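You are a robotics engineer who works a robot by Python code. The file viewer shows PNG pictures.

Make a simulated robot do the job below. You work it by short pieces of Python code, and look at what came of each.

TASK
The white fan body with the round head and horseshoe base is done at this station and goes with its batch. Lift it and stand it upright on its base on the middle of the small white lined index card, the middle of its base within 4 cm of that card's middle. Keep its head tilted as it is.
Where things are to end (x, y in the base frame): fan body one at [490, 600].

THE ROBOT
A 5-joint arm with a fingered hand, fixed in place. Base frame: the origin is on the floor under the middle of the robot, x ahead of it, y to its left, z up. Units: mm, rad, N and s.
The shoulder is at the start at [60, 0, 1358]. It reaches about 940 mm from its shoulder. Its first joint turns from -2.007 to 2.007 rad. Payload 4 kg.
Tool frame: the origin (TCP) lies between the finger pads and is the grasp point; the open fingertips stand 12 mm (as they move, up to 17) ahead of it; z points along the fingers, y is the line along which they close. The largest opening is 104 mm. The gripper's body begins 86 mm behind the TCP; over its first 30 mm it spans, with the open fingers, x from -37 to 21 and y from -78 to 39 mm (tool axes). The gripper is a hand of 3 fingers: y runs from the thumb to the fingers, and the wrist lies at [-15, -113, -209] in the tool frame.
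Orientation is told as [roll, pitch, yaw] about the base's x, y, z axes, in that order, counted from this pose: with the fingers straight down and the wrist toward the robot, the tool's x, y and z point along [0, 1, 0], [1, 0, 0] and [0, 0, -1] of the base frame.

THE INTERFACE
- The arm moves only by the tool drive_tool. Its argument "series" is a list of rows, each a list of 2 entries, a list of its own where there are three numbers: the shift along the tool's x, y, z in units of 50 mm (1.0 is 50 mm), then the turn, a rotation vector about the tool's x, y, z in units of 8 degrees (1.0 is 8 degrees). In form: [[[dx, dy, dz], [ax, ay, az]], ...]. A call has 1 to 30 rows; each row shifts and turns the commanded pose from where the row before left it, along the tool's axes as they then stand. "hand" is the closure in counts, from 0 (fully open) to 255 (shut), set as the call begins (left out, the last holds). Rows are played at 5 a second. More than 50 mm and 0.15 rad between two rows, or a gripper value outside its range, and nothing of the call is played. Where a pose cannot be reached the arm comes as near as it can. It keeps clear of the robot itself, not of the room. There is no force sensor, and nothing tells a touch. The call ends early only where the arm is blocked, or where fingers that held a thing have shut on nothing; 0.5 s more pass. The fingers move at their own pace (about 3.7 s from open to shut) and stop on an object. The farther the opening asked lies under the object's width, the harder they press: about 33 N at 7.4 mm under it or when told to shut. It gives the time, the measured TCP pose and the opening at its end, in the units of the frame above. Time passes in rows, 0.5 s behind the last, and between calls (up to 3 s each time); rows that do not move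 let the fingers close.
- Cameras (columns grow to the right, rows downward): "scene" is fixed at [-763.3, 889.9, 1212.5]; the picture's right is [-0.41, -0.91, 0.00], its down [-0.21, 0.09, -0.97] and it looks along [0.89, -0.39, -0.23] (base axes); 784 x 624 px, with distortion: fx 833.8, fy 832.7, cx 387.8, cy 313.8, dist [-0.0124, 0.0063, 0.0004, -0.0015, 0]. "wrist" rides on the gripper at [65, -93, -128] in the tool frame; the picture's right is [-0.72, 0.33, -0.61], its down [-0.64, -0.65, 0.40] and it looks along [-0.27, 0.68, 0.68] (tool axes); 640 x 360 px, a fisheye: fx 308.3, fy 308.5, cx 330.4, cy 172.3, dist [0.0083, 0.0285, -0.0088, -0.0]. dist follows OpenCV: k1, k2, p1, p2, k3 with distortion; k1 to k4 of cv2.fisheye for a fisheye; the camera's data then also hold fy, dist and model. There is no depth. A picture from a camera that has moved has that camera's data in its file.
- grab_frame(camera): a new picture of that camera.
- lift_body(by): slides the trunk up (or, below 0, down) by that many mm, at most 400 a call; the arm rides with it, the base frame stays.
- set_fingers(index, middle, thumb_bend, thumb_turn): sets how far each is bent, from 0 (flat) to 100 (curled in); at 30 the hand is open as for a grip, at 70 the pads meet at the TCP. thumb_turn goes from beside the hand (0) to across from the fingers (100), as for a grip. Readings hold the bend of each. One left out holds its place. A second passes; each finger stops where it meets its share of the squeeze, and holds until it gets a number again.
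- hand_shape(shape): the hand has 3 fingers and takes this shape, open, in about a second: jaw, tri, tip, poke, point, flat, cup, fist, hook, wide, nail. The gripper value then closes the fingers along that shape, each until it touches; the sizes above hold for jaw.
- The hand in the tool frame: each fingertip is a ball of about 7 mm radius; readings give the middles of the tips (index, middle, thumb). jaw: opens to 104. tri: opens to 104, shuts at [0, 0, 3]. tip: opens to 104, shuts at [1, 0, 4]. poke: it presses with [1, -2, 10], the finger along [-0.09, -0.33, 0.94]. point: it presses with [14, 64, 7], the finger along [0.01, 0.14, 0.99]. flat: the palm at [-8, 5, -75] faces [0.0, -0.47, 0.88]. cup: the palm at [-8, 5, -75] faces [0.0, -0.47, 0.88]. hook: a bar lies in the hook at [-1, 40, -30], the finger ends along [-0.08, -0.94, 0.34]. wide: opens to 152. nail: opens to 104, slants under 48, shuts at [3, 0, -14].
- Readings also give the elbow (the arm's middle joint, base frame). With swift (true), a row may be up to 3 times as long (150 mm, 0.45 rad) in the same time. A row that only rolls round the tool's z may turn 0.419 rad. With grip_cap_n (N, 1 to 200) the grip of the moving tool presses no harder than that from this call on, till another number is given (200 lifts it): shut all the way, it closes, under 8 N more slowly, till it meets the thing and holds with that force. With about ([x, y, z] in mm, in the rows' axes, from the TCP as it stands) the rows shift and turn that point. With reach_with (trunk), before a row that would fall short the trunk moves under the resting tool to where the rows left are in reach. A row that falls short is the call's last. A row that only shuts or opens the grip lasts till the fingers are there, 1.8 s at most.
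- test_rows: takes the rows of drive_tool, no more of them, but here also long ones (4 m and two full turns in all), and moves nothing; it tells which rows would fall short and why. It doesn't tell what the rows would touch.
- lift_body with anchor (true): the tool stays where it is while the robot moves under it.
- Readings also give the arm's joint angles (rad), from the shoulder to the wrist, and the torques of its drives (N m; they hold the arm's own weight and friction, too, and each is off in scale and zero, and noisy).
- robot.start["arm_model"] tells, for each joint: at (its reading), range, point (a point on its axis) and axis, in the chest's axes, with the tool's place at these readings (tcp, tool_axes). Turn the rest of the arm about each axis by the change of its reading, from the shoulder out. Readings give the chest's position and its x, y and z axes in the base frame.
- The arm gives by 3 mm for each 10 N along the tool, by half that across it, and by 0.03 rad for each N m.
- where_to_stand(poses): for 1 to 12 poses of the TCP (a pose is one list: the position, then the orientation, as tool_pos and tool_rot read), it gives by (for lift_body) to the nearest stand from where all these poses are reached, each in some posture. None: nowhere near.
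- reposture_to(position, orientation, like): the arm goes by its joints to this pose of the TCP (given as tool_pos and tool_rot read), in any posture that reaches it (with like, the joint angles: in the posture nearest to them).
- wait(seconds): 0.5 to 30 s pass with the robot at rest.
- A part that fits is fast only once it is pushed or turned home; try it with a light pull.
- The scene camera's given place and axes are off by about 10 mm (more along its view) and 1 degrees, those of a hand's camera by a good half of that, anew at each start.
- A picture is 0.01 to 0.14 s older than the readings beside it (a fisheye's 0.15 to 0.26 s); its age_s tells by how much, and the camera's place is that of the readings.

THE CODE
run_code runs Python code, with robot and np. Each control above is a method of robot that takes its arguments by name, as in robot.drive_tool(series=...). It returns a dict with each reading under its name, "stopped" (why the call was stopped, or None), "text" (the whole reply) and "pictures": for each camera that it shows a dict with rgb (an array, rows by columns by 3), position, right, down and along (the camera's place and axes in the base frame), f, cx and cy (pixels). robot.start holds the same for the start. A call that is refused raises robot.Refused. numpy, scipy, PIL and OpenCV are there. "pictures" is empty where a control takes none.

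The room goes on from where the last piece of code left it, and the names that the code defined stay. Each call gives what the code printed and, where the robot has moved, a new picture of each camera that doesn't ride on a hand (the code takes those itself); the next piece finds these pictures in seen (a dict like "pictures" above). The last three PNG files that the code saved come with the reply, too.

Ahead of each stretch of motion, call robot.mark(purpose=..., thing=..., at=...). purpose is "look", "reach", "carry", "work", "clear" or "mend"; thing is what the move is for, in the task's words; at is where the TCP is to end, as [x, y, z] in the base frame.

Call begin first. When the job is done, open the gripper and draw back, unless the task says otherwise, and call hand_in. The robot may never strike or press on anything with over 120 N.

Request:
begin()

```text
The code runs in /workdir/runs/start0.
time_s: 0.0
tool_pos: [343.0, 27.6, 884.4]
tool_rot: [0.059, -0.496, -0.011]
width: 103.5
shape: jaw
bend: [30.0, 30.0, 30.0, 97.0]
fingertips: [[5.0, 57.7, 3.5], [-11.1, 59.1, 4.5], [-0.3, -59.7, 1.9]]
joint angles: [-0.037, 1.719, 0.0, 2.288, 0.0, -2.011, 0.054]
joint torques: [-1.63, -13.51, -0.31, 3.93, 0.11, -1.29, 0.13]
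elbow: [391.0, 11.1, 1268.5]
trunk travel left (down, up): [-871.0, 119.0]
chest position: [-0.3, -0.1, 1357.9]
chest axes: [[1.0, 0.0, 0.0], [0.0, 1.0, -0.0001], [0.0, 0.0001, 1.0]]
at 0 s; pictures: scene
```

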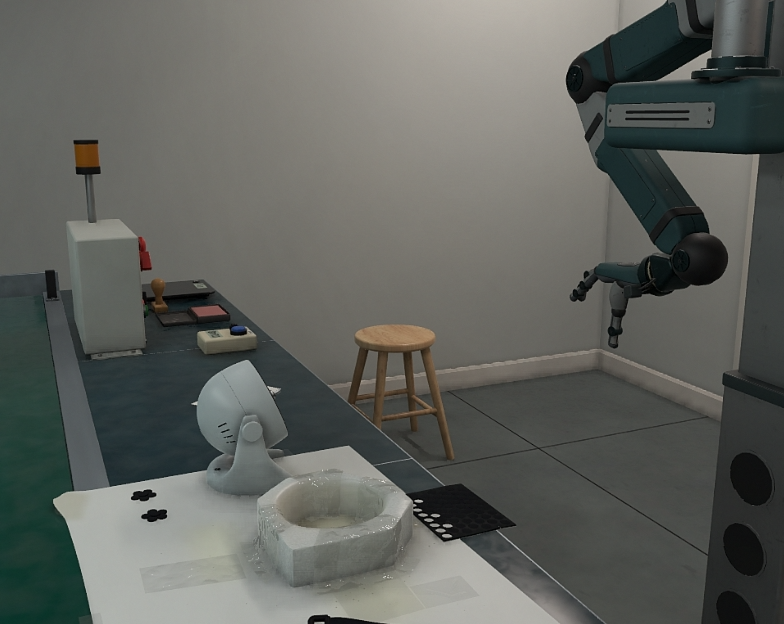

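```python
from PIL import Image
import json
s=robot.start
for k,v in s.items():
    if k not in('pictures',): print(k, v)
p=s['pictures']['scene']
print({k:v for k,v in p.items() if k!='rgb'})
w=robot.grab_frame(camera='wrist')
pw=w['pictures']['wrist']
print({k:v for k,v in pw.items() if k!='rgb'})
Image.fromarray(pw['rgb']).resize((1280,720),Image.LANCZOS).save('w0.png')
Image.fromarray(p['rgb']).crop((130,320,430,560)).resize((1200,960),Image.LANCZOS).save('s0c.png')
Image.fromarray(p['rgb']).resize((1568,1248),Image.LANCZOS).save('s0.png')
```

```text
stopped None
text time_s: 0.0
tool_pos: [343.0, 27.6, 884.4]
tool_rot: [0.059, -0.496, -0.011]
width: 103.5
shape: jaw
bend: [30.0, 30.0, 30.0, 97.0]
fingertips: [[5.0, 57.7, 3.5], [-11.1, 59.1, 4.5], [-0.3, -59.7, 1.9]]
joint angles: [-0.037, 1.719, 0.0, 2.288, 0.0, -2.011, 0.054]
joint torques: [-1.63, -13.51, -0.31, 3.93, 0.11, -1.29, 0.13]
elbow: [391.0, 11.1, 1268.5]
trunk travel left (down, up): [-871.0, 119.0]
chest position: [-0.3, -0.1, 1357.9]
chest axes: [[1.0, 0.0, 0.0], [0.0, 1.0, -0.0001], [0.0, 0.0001, 1.0]]
time_s 0.0
tool_pos [343.0, 27.6, 884.4]
tool_rot [0.059, -0.496, -0.011]
width 103.5
shape jaw
bend [30.0, 30.0, 30.0, 97.0]
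fingertips [[5.0, 57.7, 3.5], [-11.1, 59.1, 4.5], [-0.3, -59.7, 1.9]]
joint angles [-0.037, 1.719, 0.0, 2.288, 0.0, -2.011, 0.054]
joint torques [-1.63, -13.51, -0.31, 3.93, 0.11, -1.29, 0.13]
elbow [391.0, 11.1, 1268.5]
trunk travel left (down, up) [-871.0, 119.0]
chest position [-0.3, -0.1, 1357.9]
chest axes [[1.0, 0.0, 0.0], [0.0, 1.0, -0.0001], [0.0, 0.0001, 1.0]]
arm_model {'at': [-0.03683, 1.71985, 0.0, 2.28848, 0.0, -2.0101, 0.05358], 'range': [[-1.95477, 1.95477], [-0.31416, 2.70526], [0.0, 0.0], [0.03491, 2.56563], [0.0, 0.0], [-2.00713, 2.00713], [-3.00197, 3.00197]], 'point': [[60.0, -0.1, -99.9], [60.0, -0.1, 0.1], [160.6, 3.6, -15.1], [389.8, 12.0, -87.3], [327.5, 9.7, -189.2], [143.8, 3.0, -345.3], [207.5, 5.3, -374.4]], 'axis': [[0.0, 0.0001, -1.0], [-0.0368, 0.9993, 0.0001], [0.0, 0.0, 0.0], [-0.0368, 0.9993, 0.0001], [0.0, 0.0, 0.0], [-0.0368, 0.9993, 0.0001], [0.9094, 0.0335, -0.4146]], 'slides': [False, False, False, False, False, False, False], 'tcp': [343.0, 27.3, -474.3], 'tool_axes': [[-0.0145, 0.9987, 0.0488], [0.8793, -0.0105, 0.4762], [0.4761, 0.0499, -0.878]]}
{'position': array([-763.3,  889.9, 1212.5]), 'right': array([-0.405 , -0.9143,  0.    ]), 'down': array([-0.2089,  0.0925, -0.9735]), 'along': array([ 0.8901, -0.3943, -0.2285]), 'f': 833.8, 'cx': 387.8, 'cy': 313.8, 'fy': 832.7, 'dist': array([-0.0124,  0.0063,  0.0004, -0.0015,  0.    ]), 'model': 'radial', 'age_s': 0.093}
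{'position': array([198.5,  87. , 956.7]), 'right': array([ 0.0057, -0.7525,  0.6586]), 'down': array([-0.3728, -0.6127, -0.6969]), 'along': array([ 0.9279, -0.2416, -0.284 ]), 'f': 308.3, 'cx': 330.4, 'cy': 172.3, 'fy': 308.5, 'dist': array([ 0.0083,  0.0285, -0.0088, -0.    ]), 'model': 'fisheye', 'age_s': 0.241}
at 0 s; pictures: w0.png, s0c.png, s0.png
```

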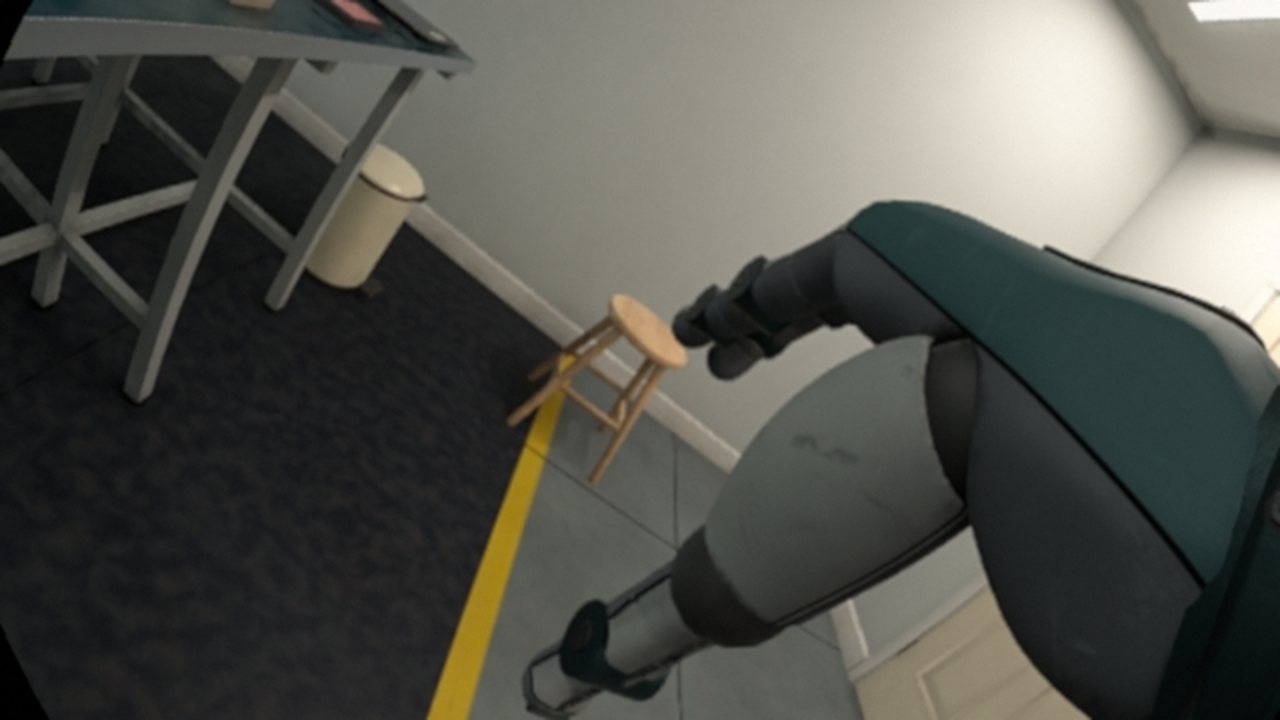

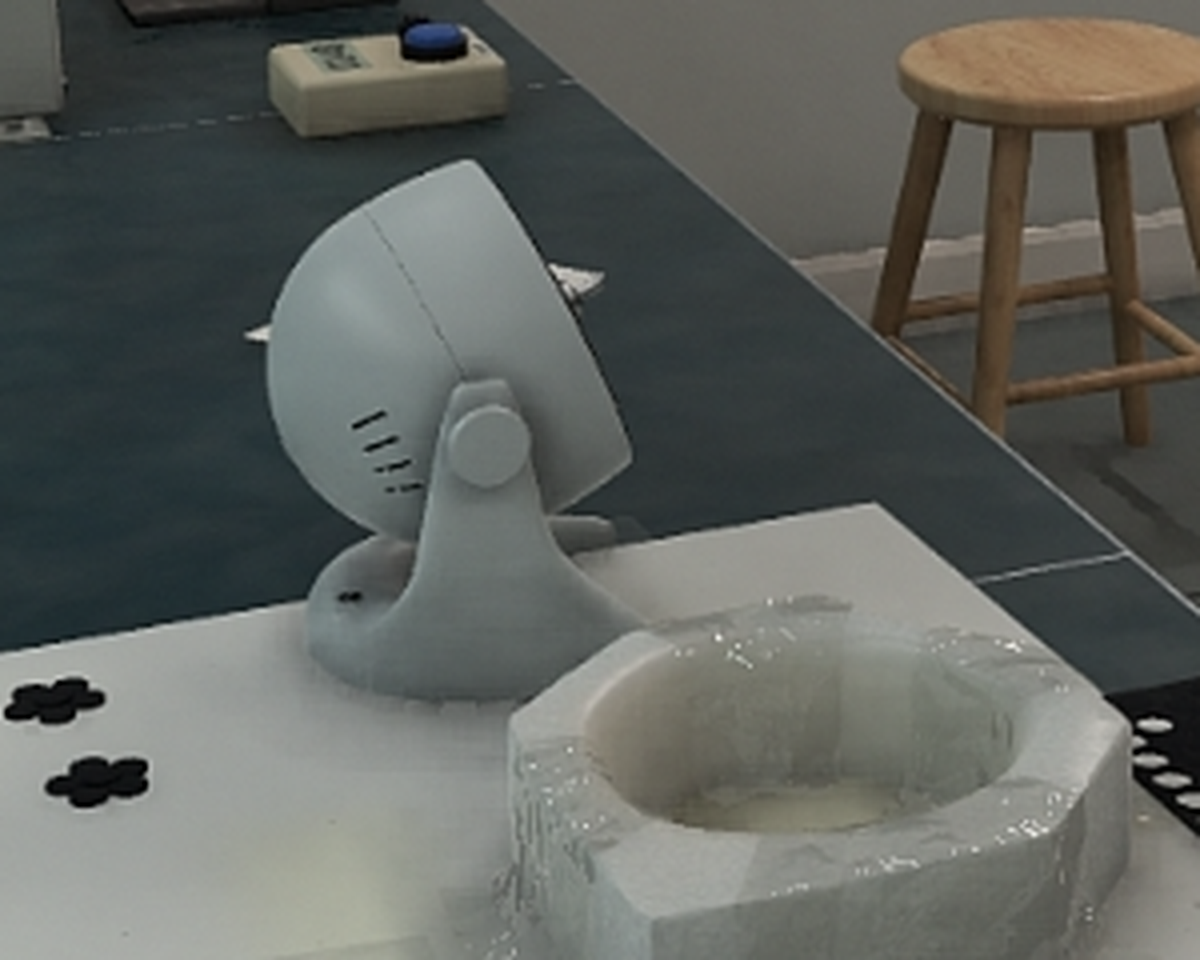

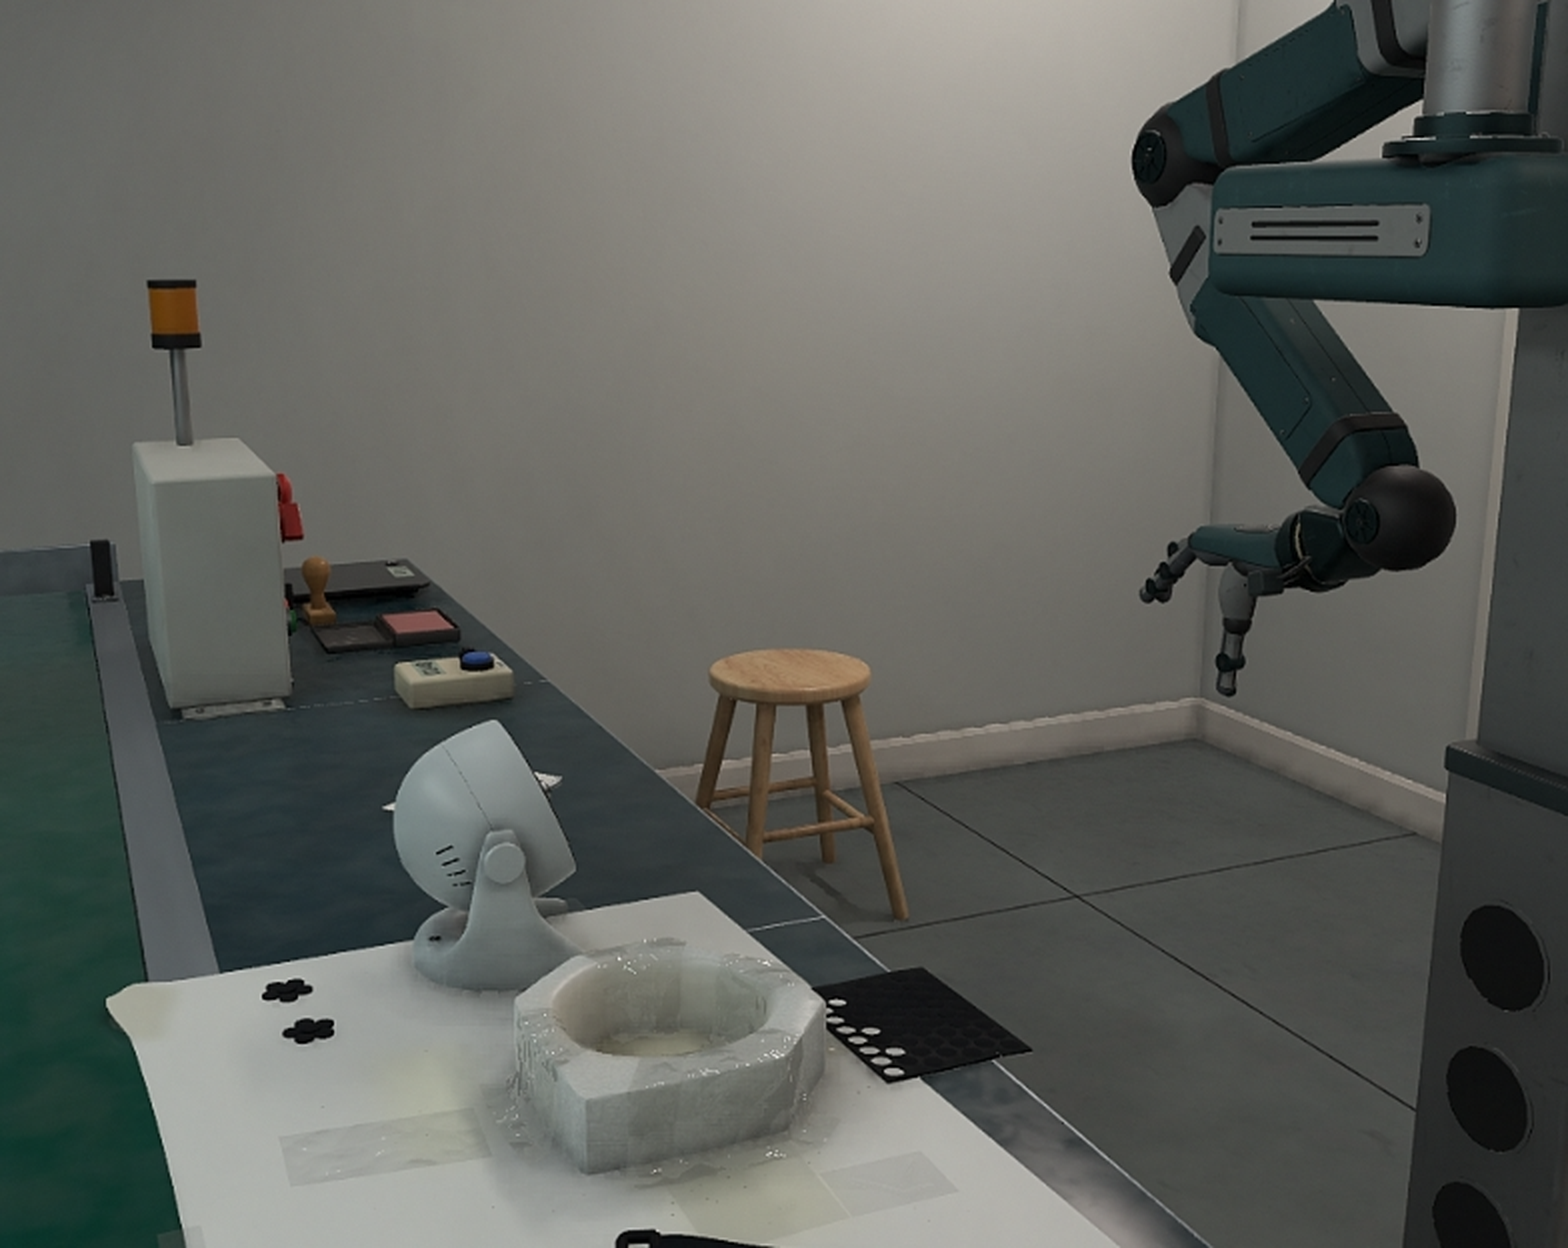

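```python
import cv2
from scipy.spatial.transform import Rotation as Rot
def ray(p,u,v):
    K=np.array([[p['f'],0,p['cx']],[0,p['fy'],p['cy']],[0,0,1.]])
    pt=np.array([[[u,v]]],float)
    if p['model']=='fisheye':
        x=(u-p['cx'])/p['f']; y=(v-p['cy'])/p['fy']; td=np.hypot(x,y); t=td; k=p['dist']
        for _ in range(20): t=td/(1+k[0]*t**2+k[1]*t**4+k[2]*t**6+k[3]*t**8)
        d=np.array([x/td*np.sin(t),y/td*np.sin(t),np.cos(t)])
    else:
        x,y=cv2.undistortPoints(pt,K,np.array(p['dist']))[0,0]; d=np.array([x,y,1.])
    d=d[0]*np.array(p['right'])+d[1]*np.array(p['down'])+d[2]*np.array(p['along'])
    return d/np.linalg.norm(d)
def onz(p,u,v,z):
    d=ray(p,u,v); o=np.array(p['position']); return o+d*(z-o[2])/d[2]
def proj(p,P):
    P=np.atleast_2d(P)-np.array(p['position'])
    c=np.stack([P@p['right'],P@p['down'],P@p['along']],1)
    if p['model']=='fisheye':
        r=np.hypot(c[:,0],c[:,1]); t=np.arctan2(r,c[:,2]); k=p['dist']
        td=t*(1+k[0]*t**2+k[1]*t**4+k[2]*t**6+k[3]*t**8)
        return np.stack([p['cx']+p['f']*td*c[:,0]/r,p['cy']+p['fy']*td*c[:,1]/r],1)
    K=np.array([[p['f'],0,p['cx']],[0,p['fy'],p['cy']],[0,0,1.]])
    return cv2.projectPoints(c,np.zeros(3),np.zeros(3),K,np.array(p['dist']))[0][:,0]
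np.set_printoptions(precision=3,suppress=True,linewidth=150)
S0=p
for z in (700,720,740,750,760,770,780,800):
    print(z,proj(S0,[490,600,z]), onz(S0,191,404,z),onz(S0,281,388,z), 'fan',onz(S0,248,478,z))
print(proj(S0,s['tool_pos']))
Image.fromarray(p['rgb']).crop((180,345,310,505)).resize((1040,1280),Image.BICUBIC).save('s0c.png')
```

```text
700 [[237.601 443.817]] [714.724 631.181 700.   ] [737.901 452.551 700.   ] fan [354.152 618.292 700.   ]
720 [[237.09  432.185]] [657.045 641.278 720.   ] [679.317 469.618 720.   ] fan [310.544 628.891 720.   ]
740 [[236.574 420.473]] [599.366 651.374 740.   ] [620.734 486.685 740.   ] fan [266.936 639.491 740.   ]
750 [[236.316 414.587]] [570.527 656.422 750.   ] [591.442 495.219 750.   ] fan [245.132 644.79  750.   ]
760 [[236.056 408.68 ]] [541.687 661.47  760.   ] [562.15  503.752 760.   ] fan [223.328 650.09  760.   ]
770 [[235.796 402.752]] [512.848 666.518 770.   ] [532.859 512.286 770.   ] fan [201.525 655.39  770.   ]
780 [[235.534 396.804]] [484.008 671.567 780.   ] [503.567 520.82  780.   ] fan [179.721 660.689 780.   ]
800 [[235.009 384.846]] [426.329 681.663 800.   ] [444.984 537.887 800.   ] fan [136.113 671.289 800.   ]
[[590.182 318.891]]
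at 0 s; pictures: s0c.png
```

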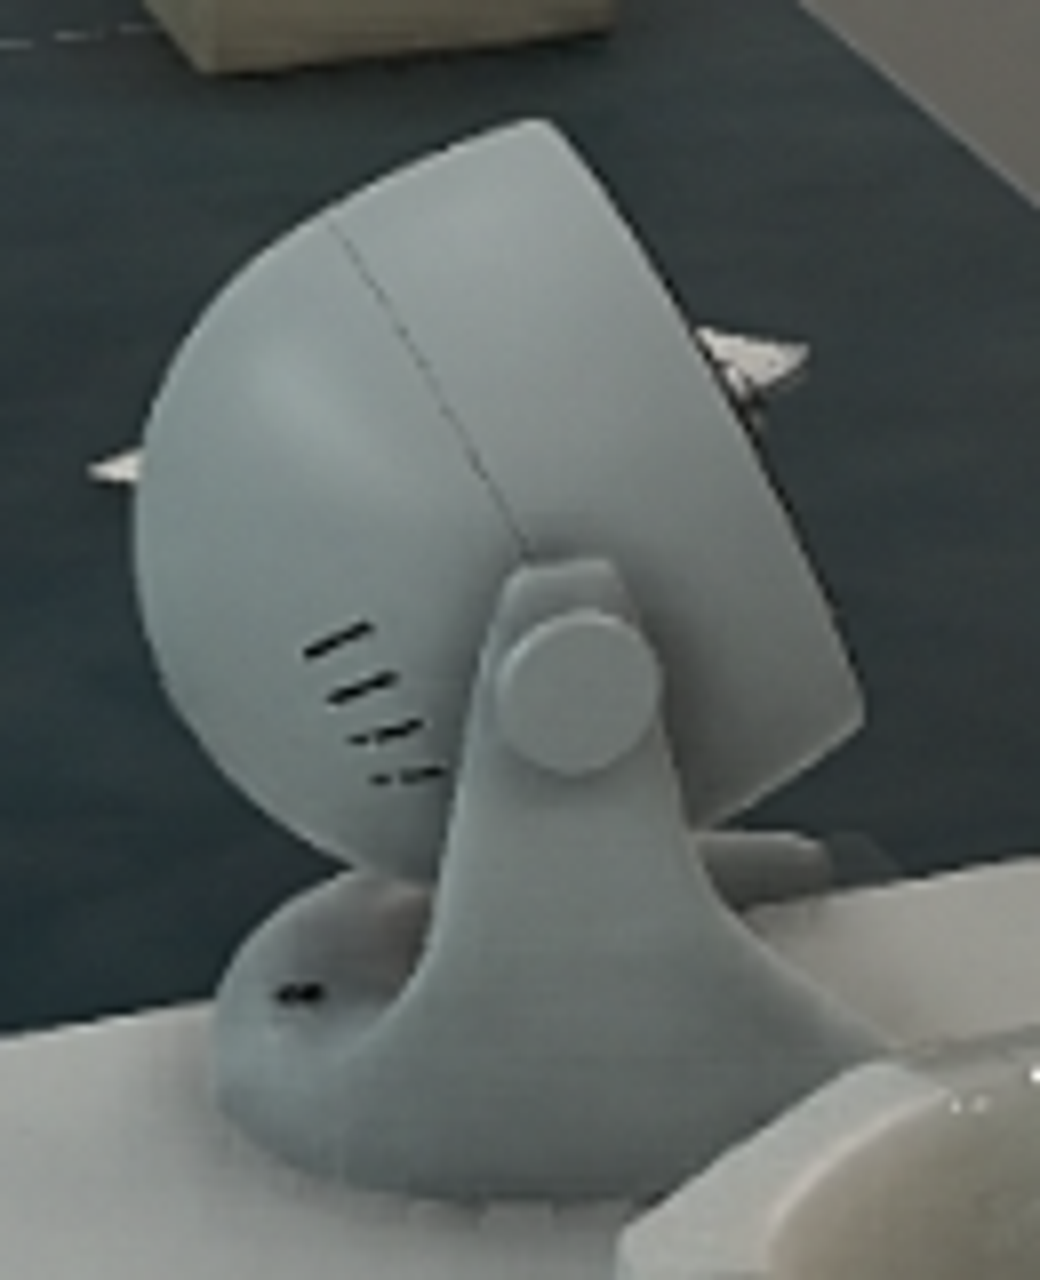

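```python
from scipy.optimize import least_squares
AM=s['arm_model']; Q0=np.array(AM['at'])
R_REF=np.array([[0,1,0],[1,0,0],[0,0,-1.]]).T
def rpy2R(r): return Rot.from_euler('xyz',r).as_matrix()@R_REF
def R2rpy(R): return Rot.from_matrix(R@R_REF.T).as_euler('xyz')
print(rpy2R(s['tool_rot']).T, AM['tool_axes'])
def orth(R):
    u,_,vt=np.linalg.svd(R); return u@vt
def fk(q,chest=(-0.3,-0.1,1357.9),full=False):
    R=np.eye(3); t=np.zeros(3); pts=[]
    for i in range(7):
        a=np.array(AM['axis'][i]); pt=np.array(AM['point'][i])
        pts.append(R@pt+t+np.array(chest))
        if np.linalg.norm(a)<.5: continue
        Ri=Rot.from_rotvec(a/np.linalg.norm(a)*(q[i]-Q0[i])).as_matrix()
        t=t+R@(pt-Ri@pt); R=R@Ri
    P=R@np.array(AM['tcp'])+t+np.array(chest); RR=R@orth(np.array(AM['tool_axes']).T)
    return (P,RR,pts) if full else (P,RR)
def q7(x): return np.array([x[0],x[1],0,x[2],0,x[3],x[4]])
def ik(P,pitch,roll=0.,chest=(-0.3,-0.1,1357.9)):
    # pitch: that of the tool at zero roll (0: fingers down, <0: fingers outward)
    def f(x):
        p_,R_=fk(q7([*x,roll]),chest); _,R0=fk(q7([*x,0]),chest)
        rad=np.array([np.cos(-x[0]),np.sin(-x[0]),0])
        pit=np.arctan2(-R0[:,2]@rad,-R0[2,2])
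        return np.r_[p_-P,300*(pit-pitch)]
    r=least_squares(f,[-np.arctan2(P[1],P[0]-60),1.5,1.5,-1.])
    return q7([*r.x,roll]),np.abs(r.fun).max()
def rows_from(P,R,poses):
    rows=[]
    for P2,R2 in poses:
        rows.append([list(map(float,R.T@(P2-P)/50)),list(map(float,Rot.from_matrix(R.T@R2).as_rotvec()/np.radians(8)))])
        P,R=P2,R2
    return rows
def wcam(P,R):
    c=dict(pw); R0=rpy2R(s['tool_rot']); P0=np.array(s['tool_pos'])
    c['position']=P+R@R0.T@(pw['position']-P0)
    for k in('right','down','along'): c[k]=R@R0.T@pw[k]
    return c
for yaw,r,z,pit in [(0.9,400,1000,-0.3),(1.1,430,1010,-0.3),(1.2,450,1020,-0.2),(1.39,500,1020,-0.2),(1.39,560,1000,-0.1),(1.39,640,980,0)]:
    P=np.array([60+r*np.cos(yaw),r*np.sin(yaw),z]); q,e=ik(P,pit); P_,R_=fk(q)
    print(P,q,round(e,2),R2rpy(R_)); print(proj(wcam(P_,R_),[[180,660,780],[180,660,930],[490,600,780],[0,590,780]]).round().tolist())
print([onz(S0,u,v,780) for u,v in [(203,279),(412,458),(606,623),(350,446),(293,587),(516,525),(85,355),(146,348),(205,354),(256,348)]])
```

```text
[[-0.017  0.999  0.052]
 [ 0.879 -0.01   0.476]
 [ 0.476  0.054 -0.878]] [[-0.0145, 0.9987, 0.0488], [0.8793, -0.0105, 0.4762], [0.4761, 0.0499, -0.878]]
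[ 308.644  313.331 1000.   ] [-0.862  0.982  0.     2.471  0.    -1.257  0.   ] 0.0 [ 0.    -0.3    0.862]
[[78.0, 76.0], [114.0, -16.0], [250.0, 149.0], [-56.0, 77.0]]
[ 255.046  383.219 1010.   ] [-1.065  0.928  0.     2.414  0.    -1.147  0.   ] 0.0 [ 0.    -0.3    1.065]
[[141.0, 127.0], [187.0, 45.0], [304.0, 214.0], [7.0, 113.0]]
[ 223.061  419.418 1020.   ] [-1.166  0.833  0.     2.354  0.    -0.892  0.   ] 0.0 [ 0.    -0.2    1.166]
[[183.0, 144.0], [232.0, 71.0], [339.0, 236.0], [51.0, 128.0]]
[ 149.906  491.85  1020.   ] [-1.359  0.854  0.     2.204  0.    -0.762  0.   ] 0.0 [ 0.    -0.2    1.359]
[[239.0, 213.0], [302.0, 155.0], [382.0, 313.0], [103.0, 185.0]]
[ 160.695  550.872 1000.   ] [-1.363  0.937  0.     1.934  0.    -0.476  0.   ] 0.0 [ 0.    -0.1    1.363]
[[239.0, 223.0], [309.0, 168.0], [395.0, 328.0], [85.0, 197.0]]
[175.08  629.569 980.   ] [-1.366  1.098  0.     1.528  0.    -0.13   0.   ] 0.0 [0.    0.    1.366]
[[227.0, 255.0], [298.0, 216.0], [402.0, 360.0], [48.0, 233.0]]
[array([1513.387,  439.431,  780.   ]), array([153.853, 448.971, 780.   ]), array([-246.624,  450.686,  780.   ]), array([224.965, 508.044, 780.   ]), array([-78.748, 684.69 , 780.   ]), array([-58.999, 424.675, 780.   ]), array([842.082, 799.633, 780.   ]), array([846.064, 687.797, 780.   ]), array([757.696, 592.42 , 780.   ]), array([759.934, 493.526, 780.   ])]
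at 0 s; pictures: none, as the robot has not moved
```

```python
cur=s
def pose(r): return np.array(r['tool_pos']),rpy2R(r['tool_rot'])
def ease(n):
    t=np.arange(1,n+1)/n; return 0.5*t+0.5*(3*t*t-2*t**3)
q1,e=ik(np.array([245,395,1010.]),-0.25)
qa=np.array(cur['joint angles']); qa[5]=-2.005
poses=[fk(qa+(q1-qa)*t) for t in ease(14)]
rows=rows_from(*pose(cur),poses)
print(np.array([P for P,_ in poses])); print(max(np.linalg.norm(r[0]) for r in rows),max(np.linalg.norm(r[1]) for r in rows))
t=robot.test_rows(series=rows); print(t['text'])
```

```text
[[ 350.687   40.849  884.927]
 [ 359.872   59.722  888.244]
 [ 368.694   83.773  893.   ]
 [ 375.604  112.605  899.38 ]
 [ 379.162  145.424  907.465]
 [ 378.219  181.033  917.207]
 [ 372.093  217.905  928.419]
 [ 360.698  254.352  940.779]
 [ 344.58   288.722  953.849]
 [ 324.875  319.613  967.102]
 [ 303.17   346.016  979.955]
 [ 281.332  367.396  991.793]
 [ 261.315  383.652 1002.005]
 [ 245.     395.    1010.   ]]
0.8029805869862744 0.7117235210640827
every row is in reach
fingertips at the last pose, as now bent (base frame): [[267.0, 449.0, 1020.0], [282.0, 442.0, 1019.0], [220.0, 345.0, 992.0]]
at 0 s; pictures: scene
```

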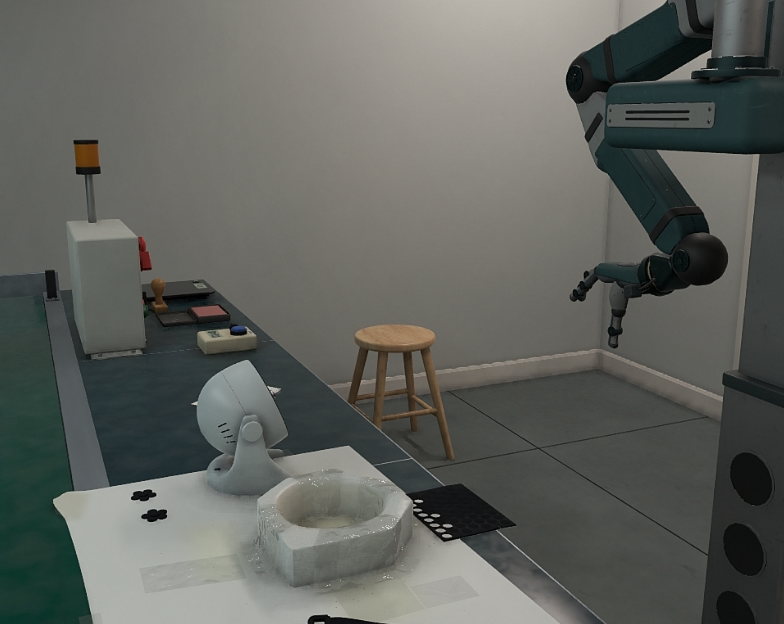

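```python
robot.mark(purpose='reach',thing='white fan body',at=[245,395,1010])
cur=robot.drive_tool(series=rows); print(cur['text'])
W1=robot.grab_frame(camera='wrist'); r1=W1; print(W1['text']); W1=W1['pictures']['wrist']
S1=robot.grab_frame(camera='scene')['pictures']['scene']
Image.fromarray(W1['rgb']).resize((1920,1080),Image.BICUBIC).save('w1.png')
```

```text
time_s: 3.3
tool_pos: [247.1, 393.4, 1008.8]
tool_rot: [-0.003, -0.246, 1.095]
width: 103.9
shape: jaw
bend: [30.0, 30.0, 30.0, 97.0]
fingertips: [[5.0, 57.7, 3.5], [-11.1, 59.1, 4.5], [-0.3, -59.7, 1.9]]
joint angles: [-1.094, 0.895, 0.0, 2.388, 0.0, -1.033, -0.002]
joint torques: [-2.09, -15.97, -0.32, -1.09, 0.08, -1.18, 0.15]
elbow: [193.6, 256.6, 1544.8]
joints allow a turn about the tool's z of: [0.0, 0.0]
trunk travel left (down, up): [-871.0, 119.0]
chest position: [-0.2, -0.0, 1357.9]
chest axes: [[1.0, 0.0, -0.0001], [0.0, 1.0, -0.0001], [0.0001, 0.0001, 1.0]]
taken
at 3 s; pictures: scene, w1.png
```

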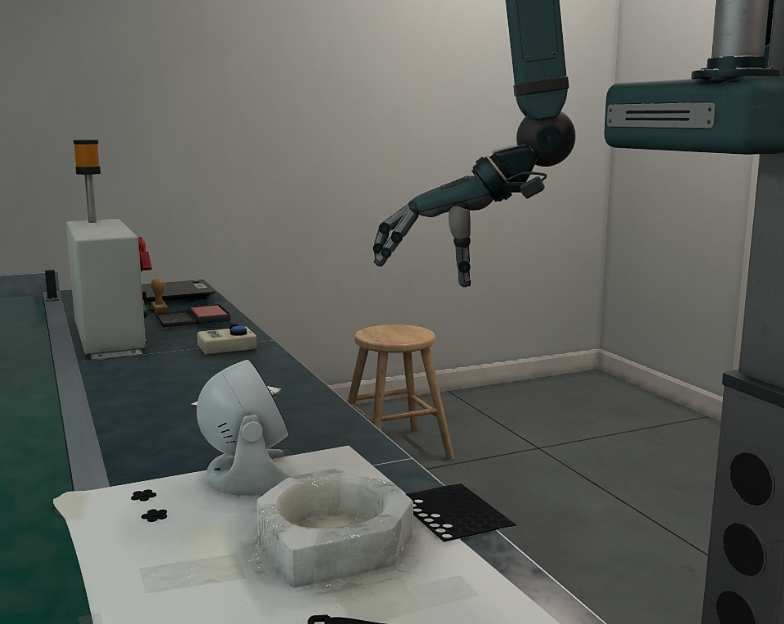

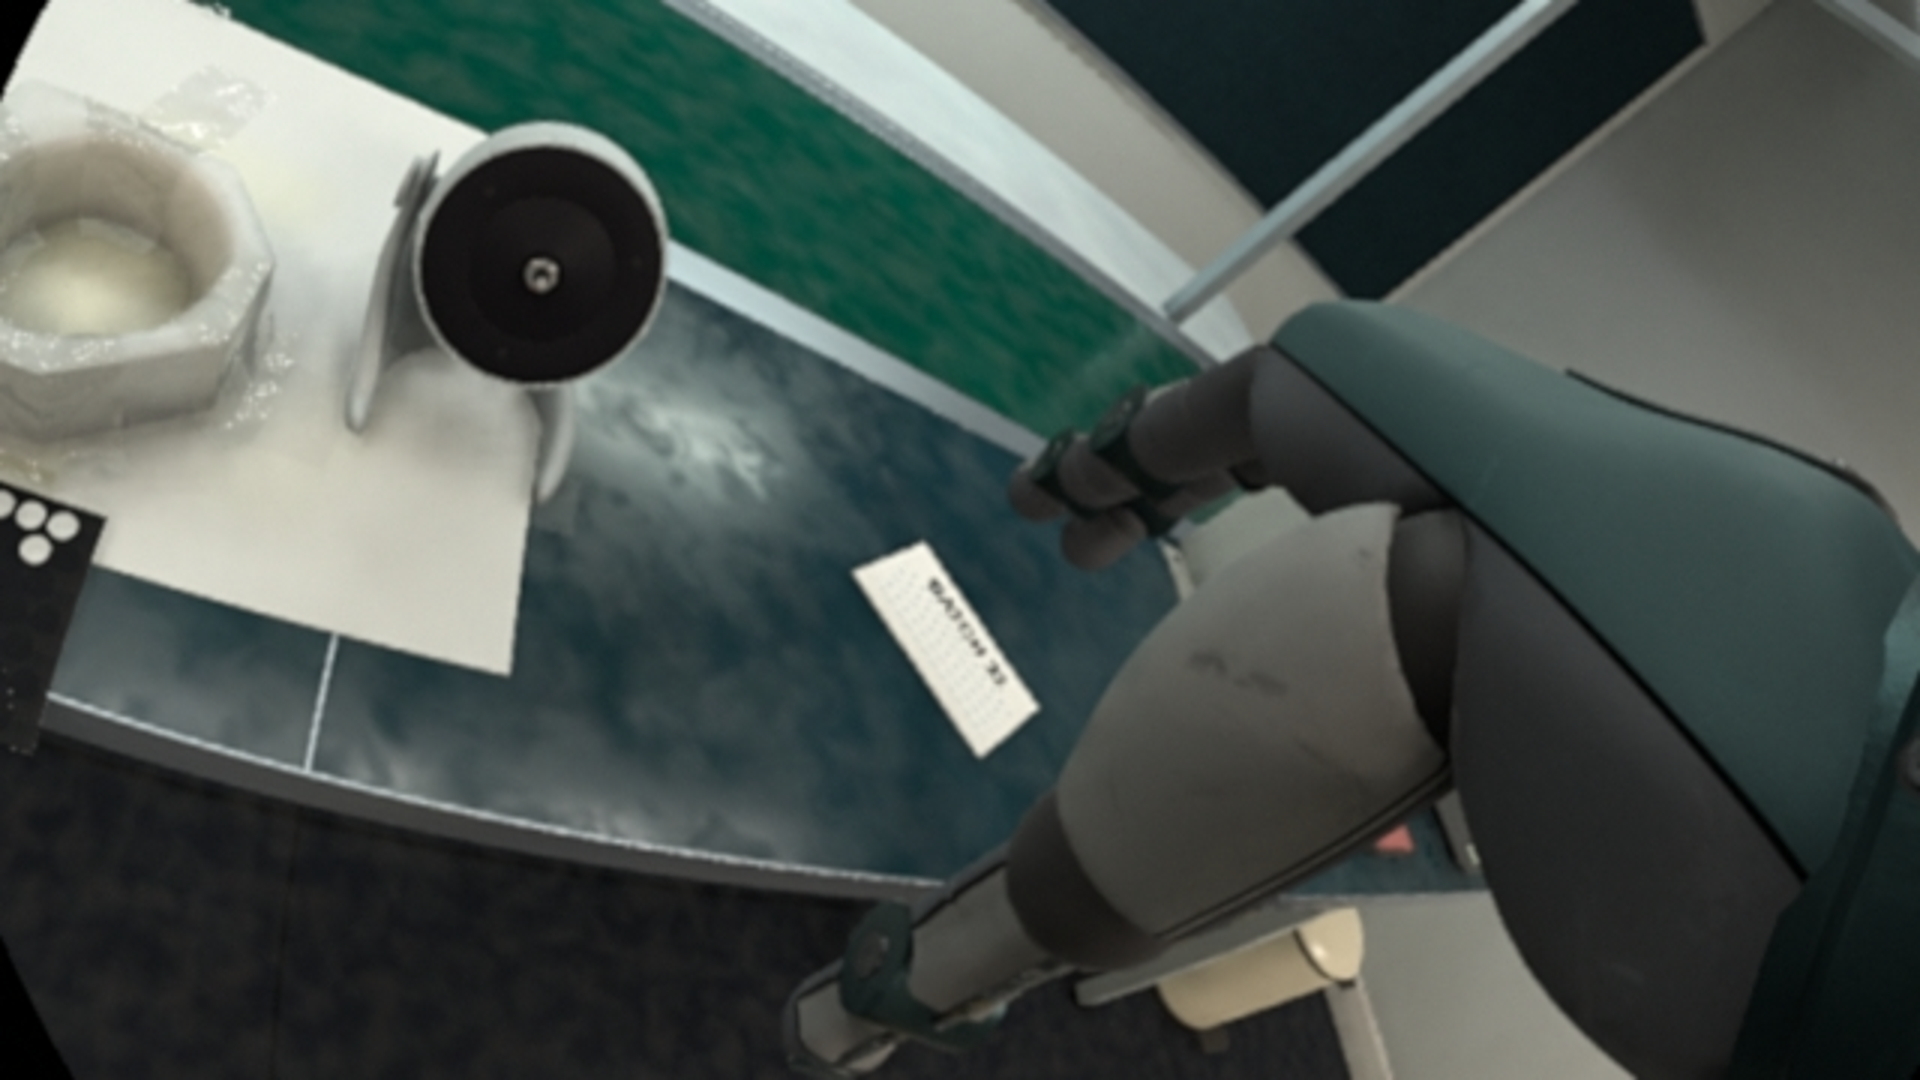

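```python
def avg(cam,n=5):
    ps=[robot.grab_frame(camera=cam)['pictures'][cam] for _ in range(n)]
    c=dict(ps[-1]); c['rgbf']=np.mean([x['rgb'].astype(float) for x in ps],0); c['rgb']=c['rgbf'].round().astype(np.uint8); return c
W1=avg('wrist'); S1=avg('scene')
print({k:v for k,v in W1.items() if k[:3]!='rgb'})
from PIL import ImageDraw
def crop(p,box,sc,name,gamma=1.,pts=None,grid=10):
    a=p.get('rgbf',p['rgb']).astype(np.float32)[box[1]:box[3],box[0]:box[2]]
    a=cv2.resize(a,None,fx=sc,fy=sc,interpolation=cv2.INTER_CUBIC)
    im=Image.fromarray((255*(np.clip(a,0,255)/255)**gamma).astype(np.uint8)); d=ImageDraw.Draw(im)
    for u in range(box[0],box[2]):
        if u%grid==0: x=(u-box[0]+.5)*sc; d.line([x,0,x,8],fill='yellow'); d.text((x+2,8),str(u),fill='yellow')
    for v in range(box[1],box[3]):
        if v%grid==0: y=(v-box[1]+.5)*sc; d.line([0,y,8,y],fill='yellow'); d.text((10,y-4),str(v),fill='yellow')
    if pts is not None:
        for u,v in pts:
            x=(u-box[0]+.5)*sc;y=(v-box[1]+.5)*sc; d.ellipse([x-2,y-2,x+2,y+2],fill='red')
    im.save(name)
crop(W1,(100,30,240,190),7,'a.png',0.5)
P,R=pose(cur); tips=P+np.array(cur['fingertips'])@R.T
crop(S1,(360,180,500,300),8,'b.png',0.7,proj(S1,tips))
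crop(W1,(240,130,400,360),5,'c.png',0.7,proj(W1,tips))
```

```text
{'position': array([ 133.1,  317.5, 1112.2]), 'right': array([ 0.715, -0.178,  0.676]), 'down': array([ 0.328, -0.768, -0.55 ]), 'along': array([ 0.618,  0.615, -0.491]), 'f': 308.3, 'cx': 330.4, 'cy': 172.3, 'fy': 308.5, 'dist': array([ 0.008,  0.029, -0.009, -0.   ]), 'model': 'fisheye', 'age_s': 0.231}
at 3 s; pictures: a.png, b.png, c.png
```

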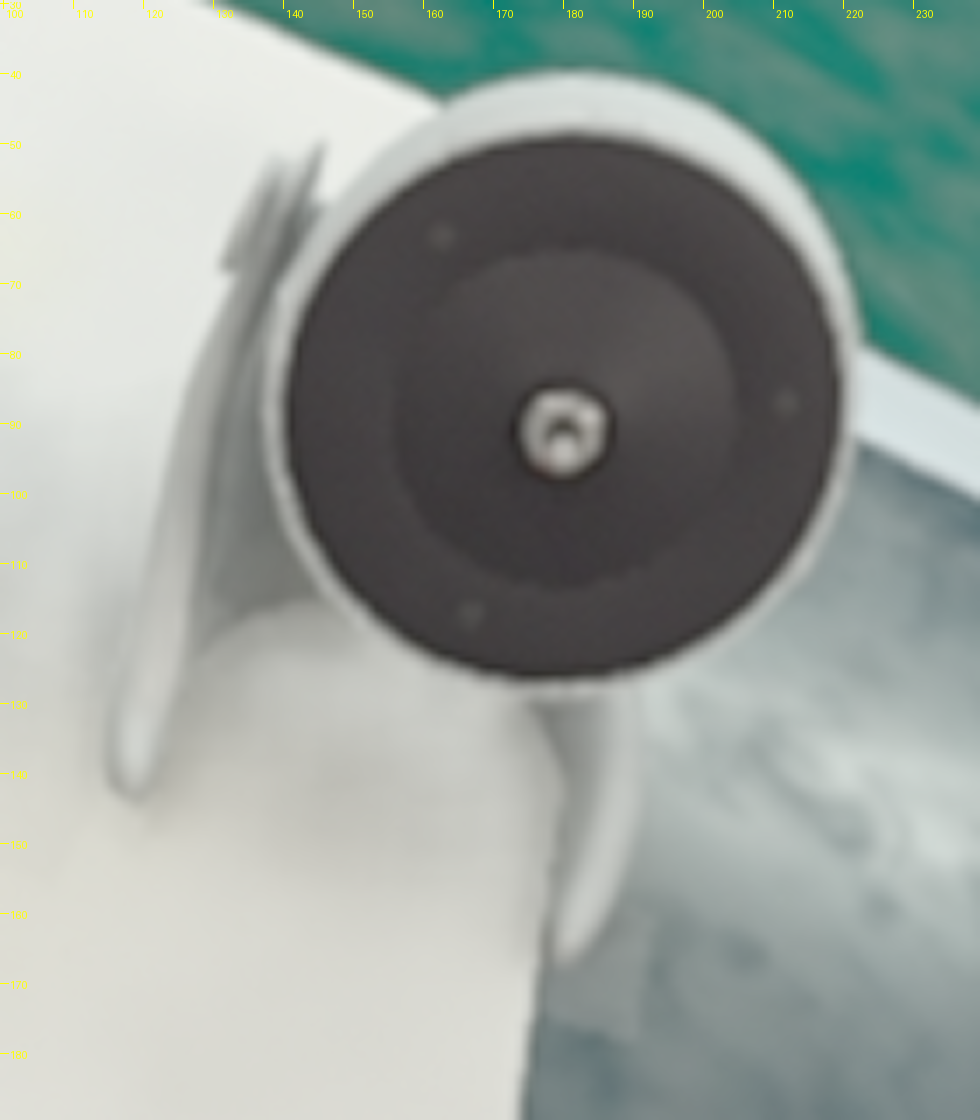

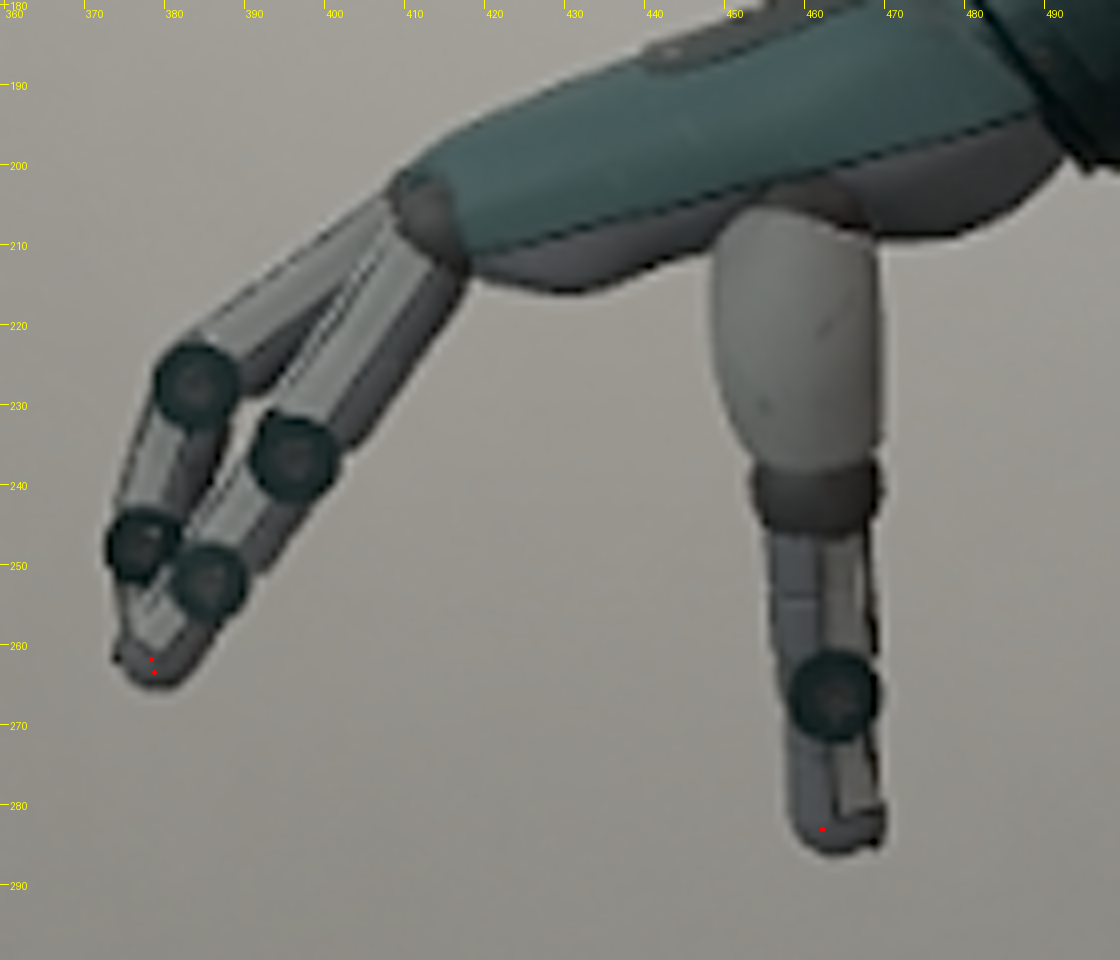

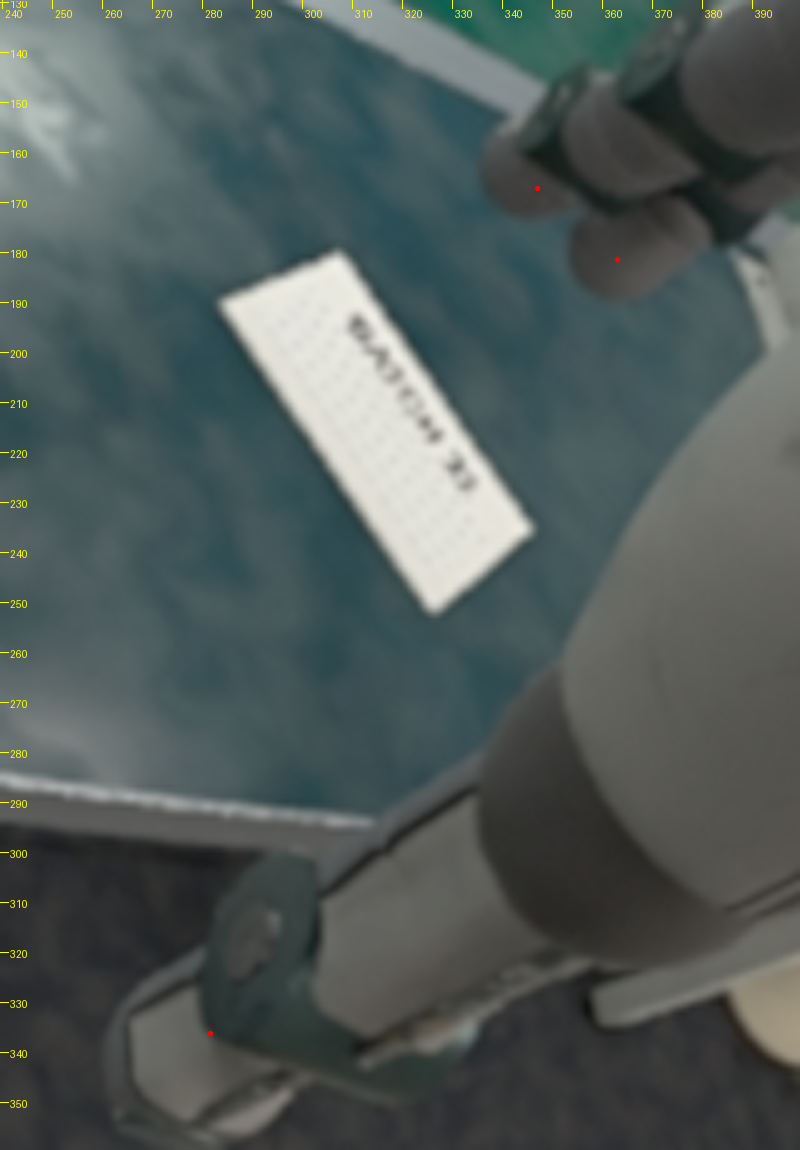

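```python
crop(S1,(180,345,310,505),8,'a.png',0.8)
crop(S1,(330,430,530,550),7,'b.png',0.8)
P0,R0=pose(s); tips0=P0+np.array(s['fingertips'])@R0.T
crop(S0,(550,260,650,360),9,'c.png',0.7,proj(S0,tips0))
```

```text
at 3 s; pictures: a.png, b.png, c.png
```

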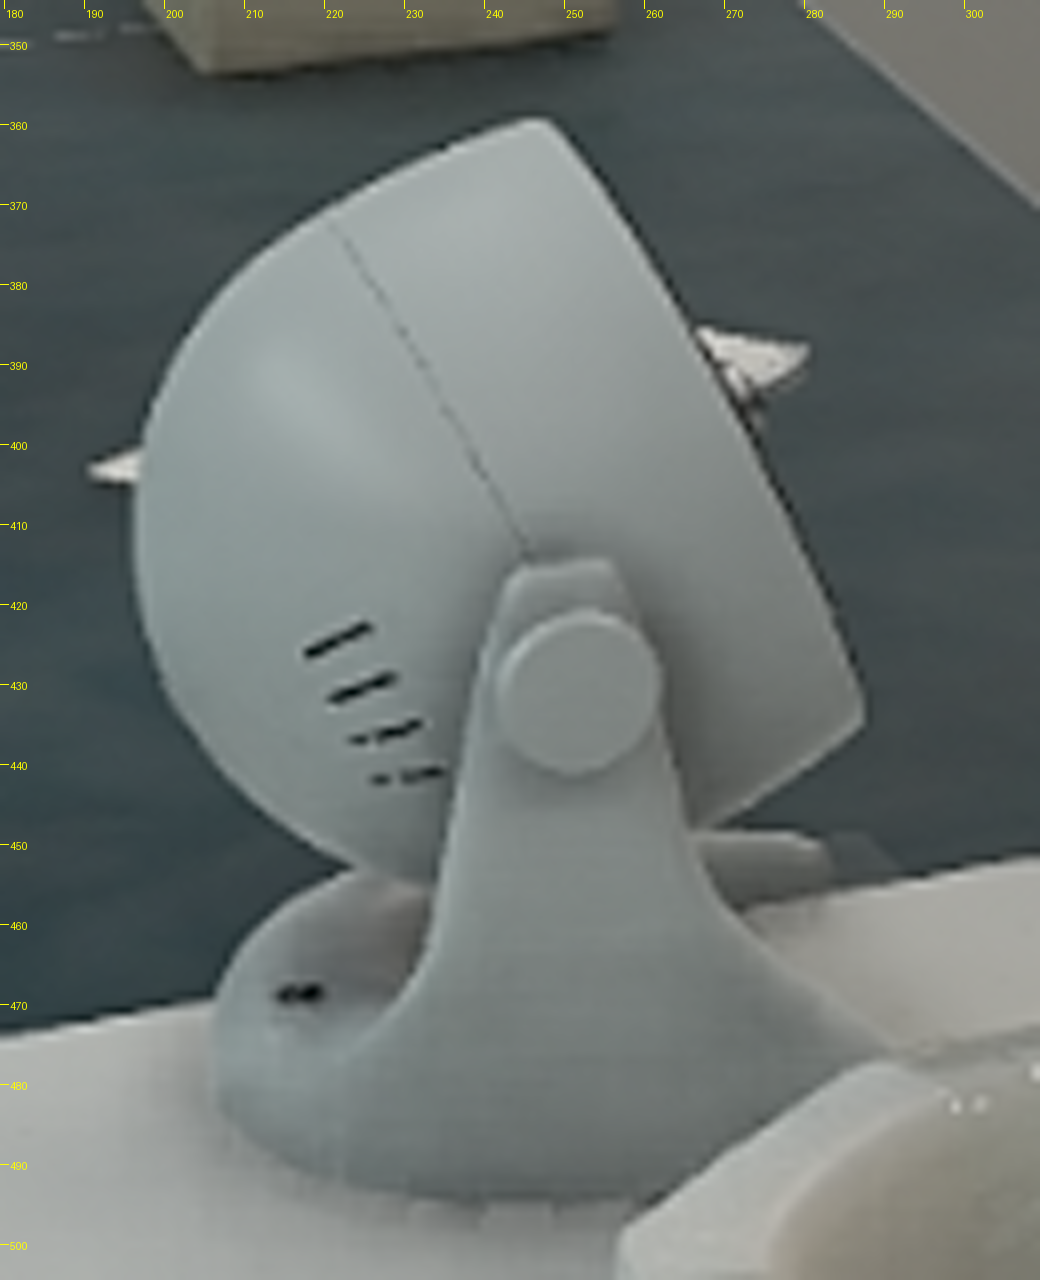

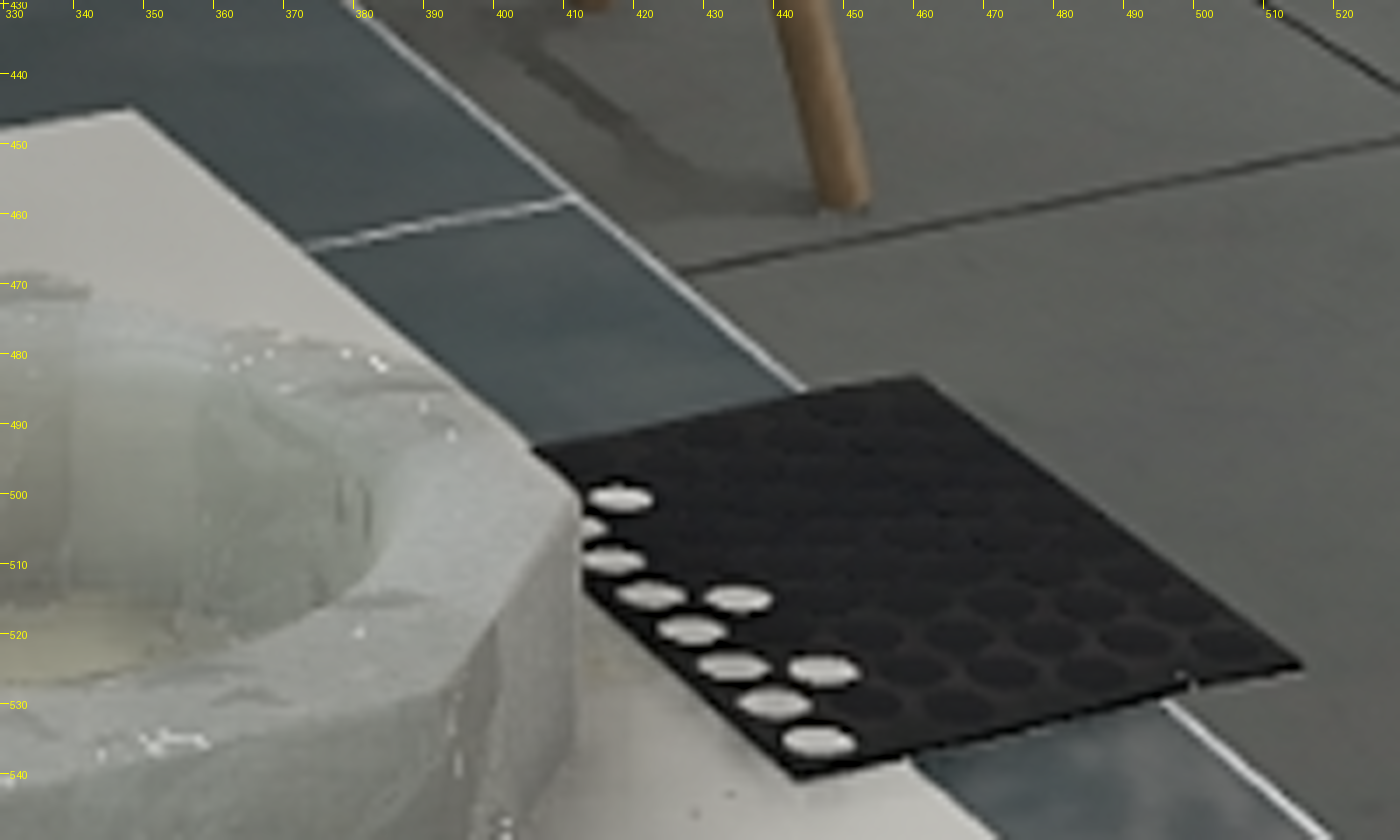

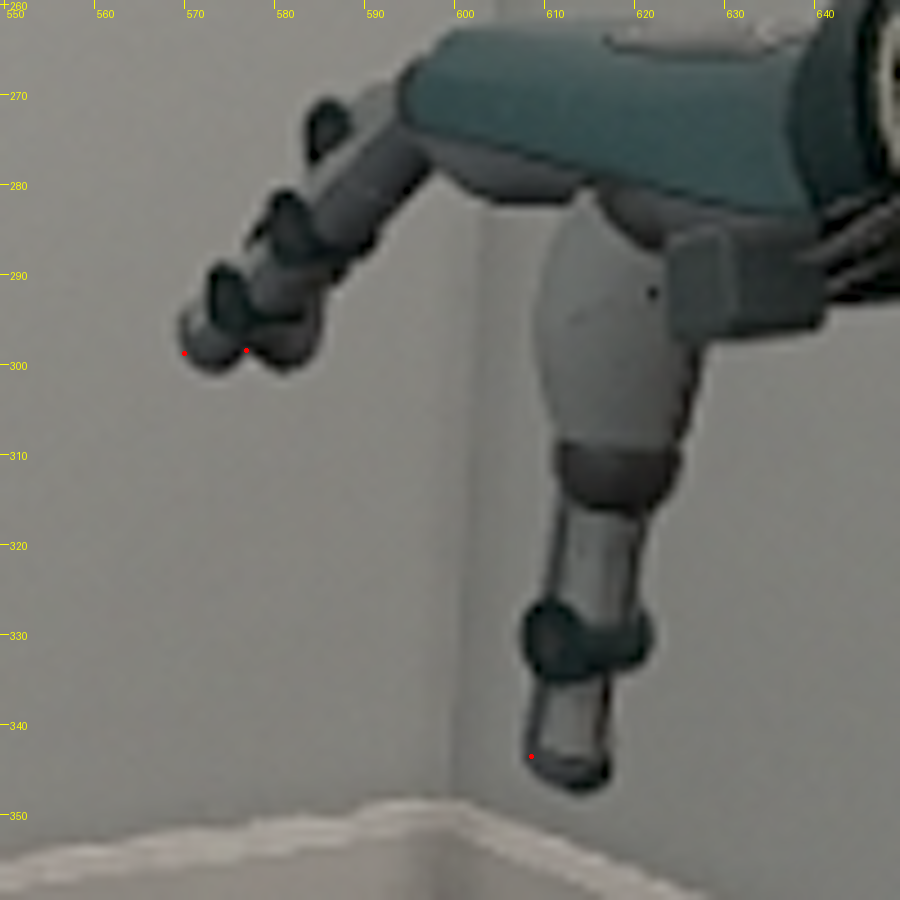

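```python
crop(W1,(0,140,200,280),7,'d.png',0.8)
```

```text
at 3 s; pictures: d.png
```

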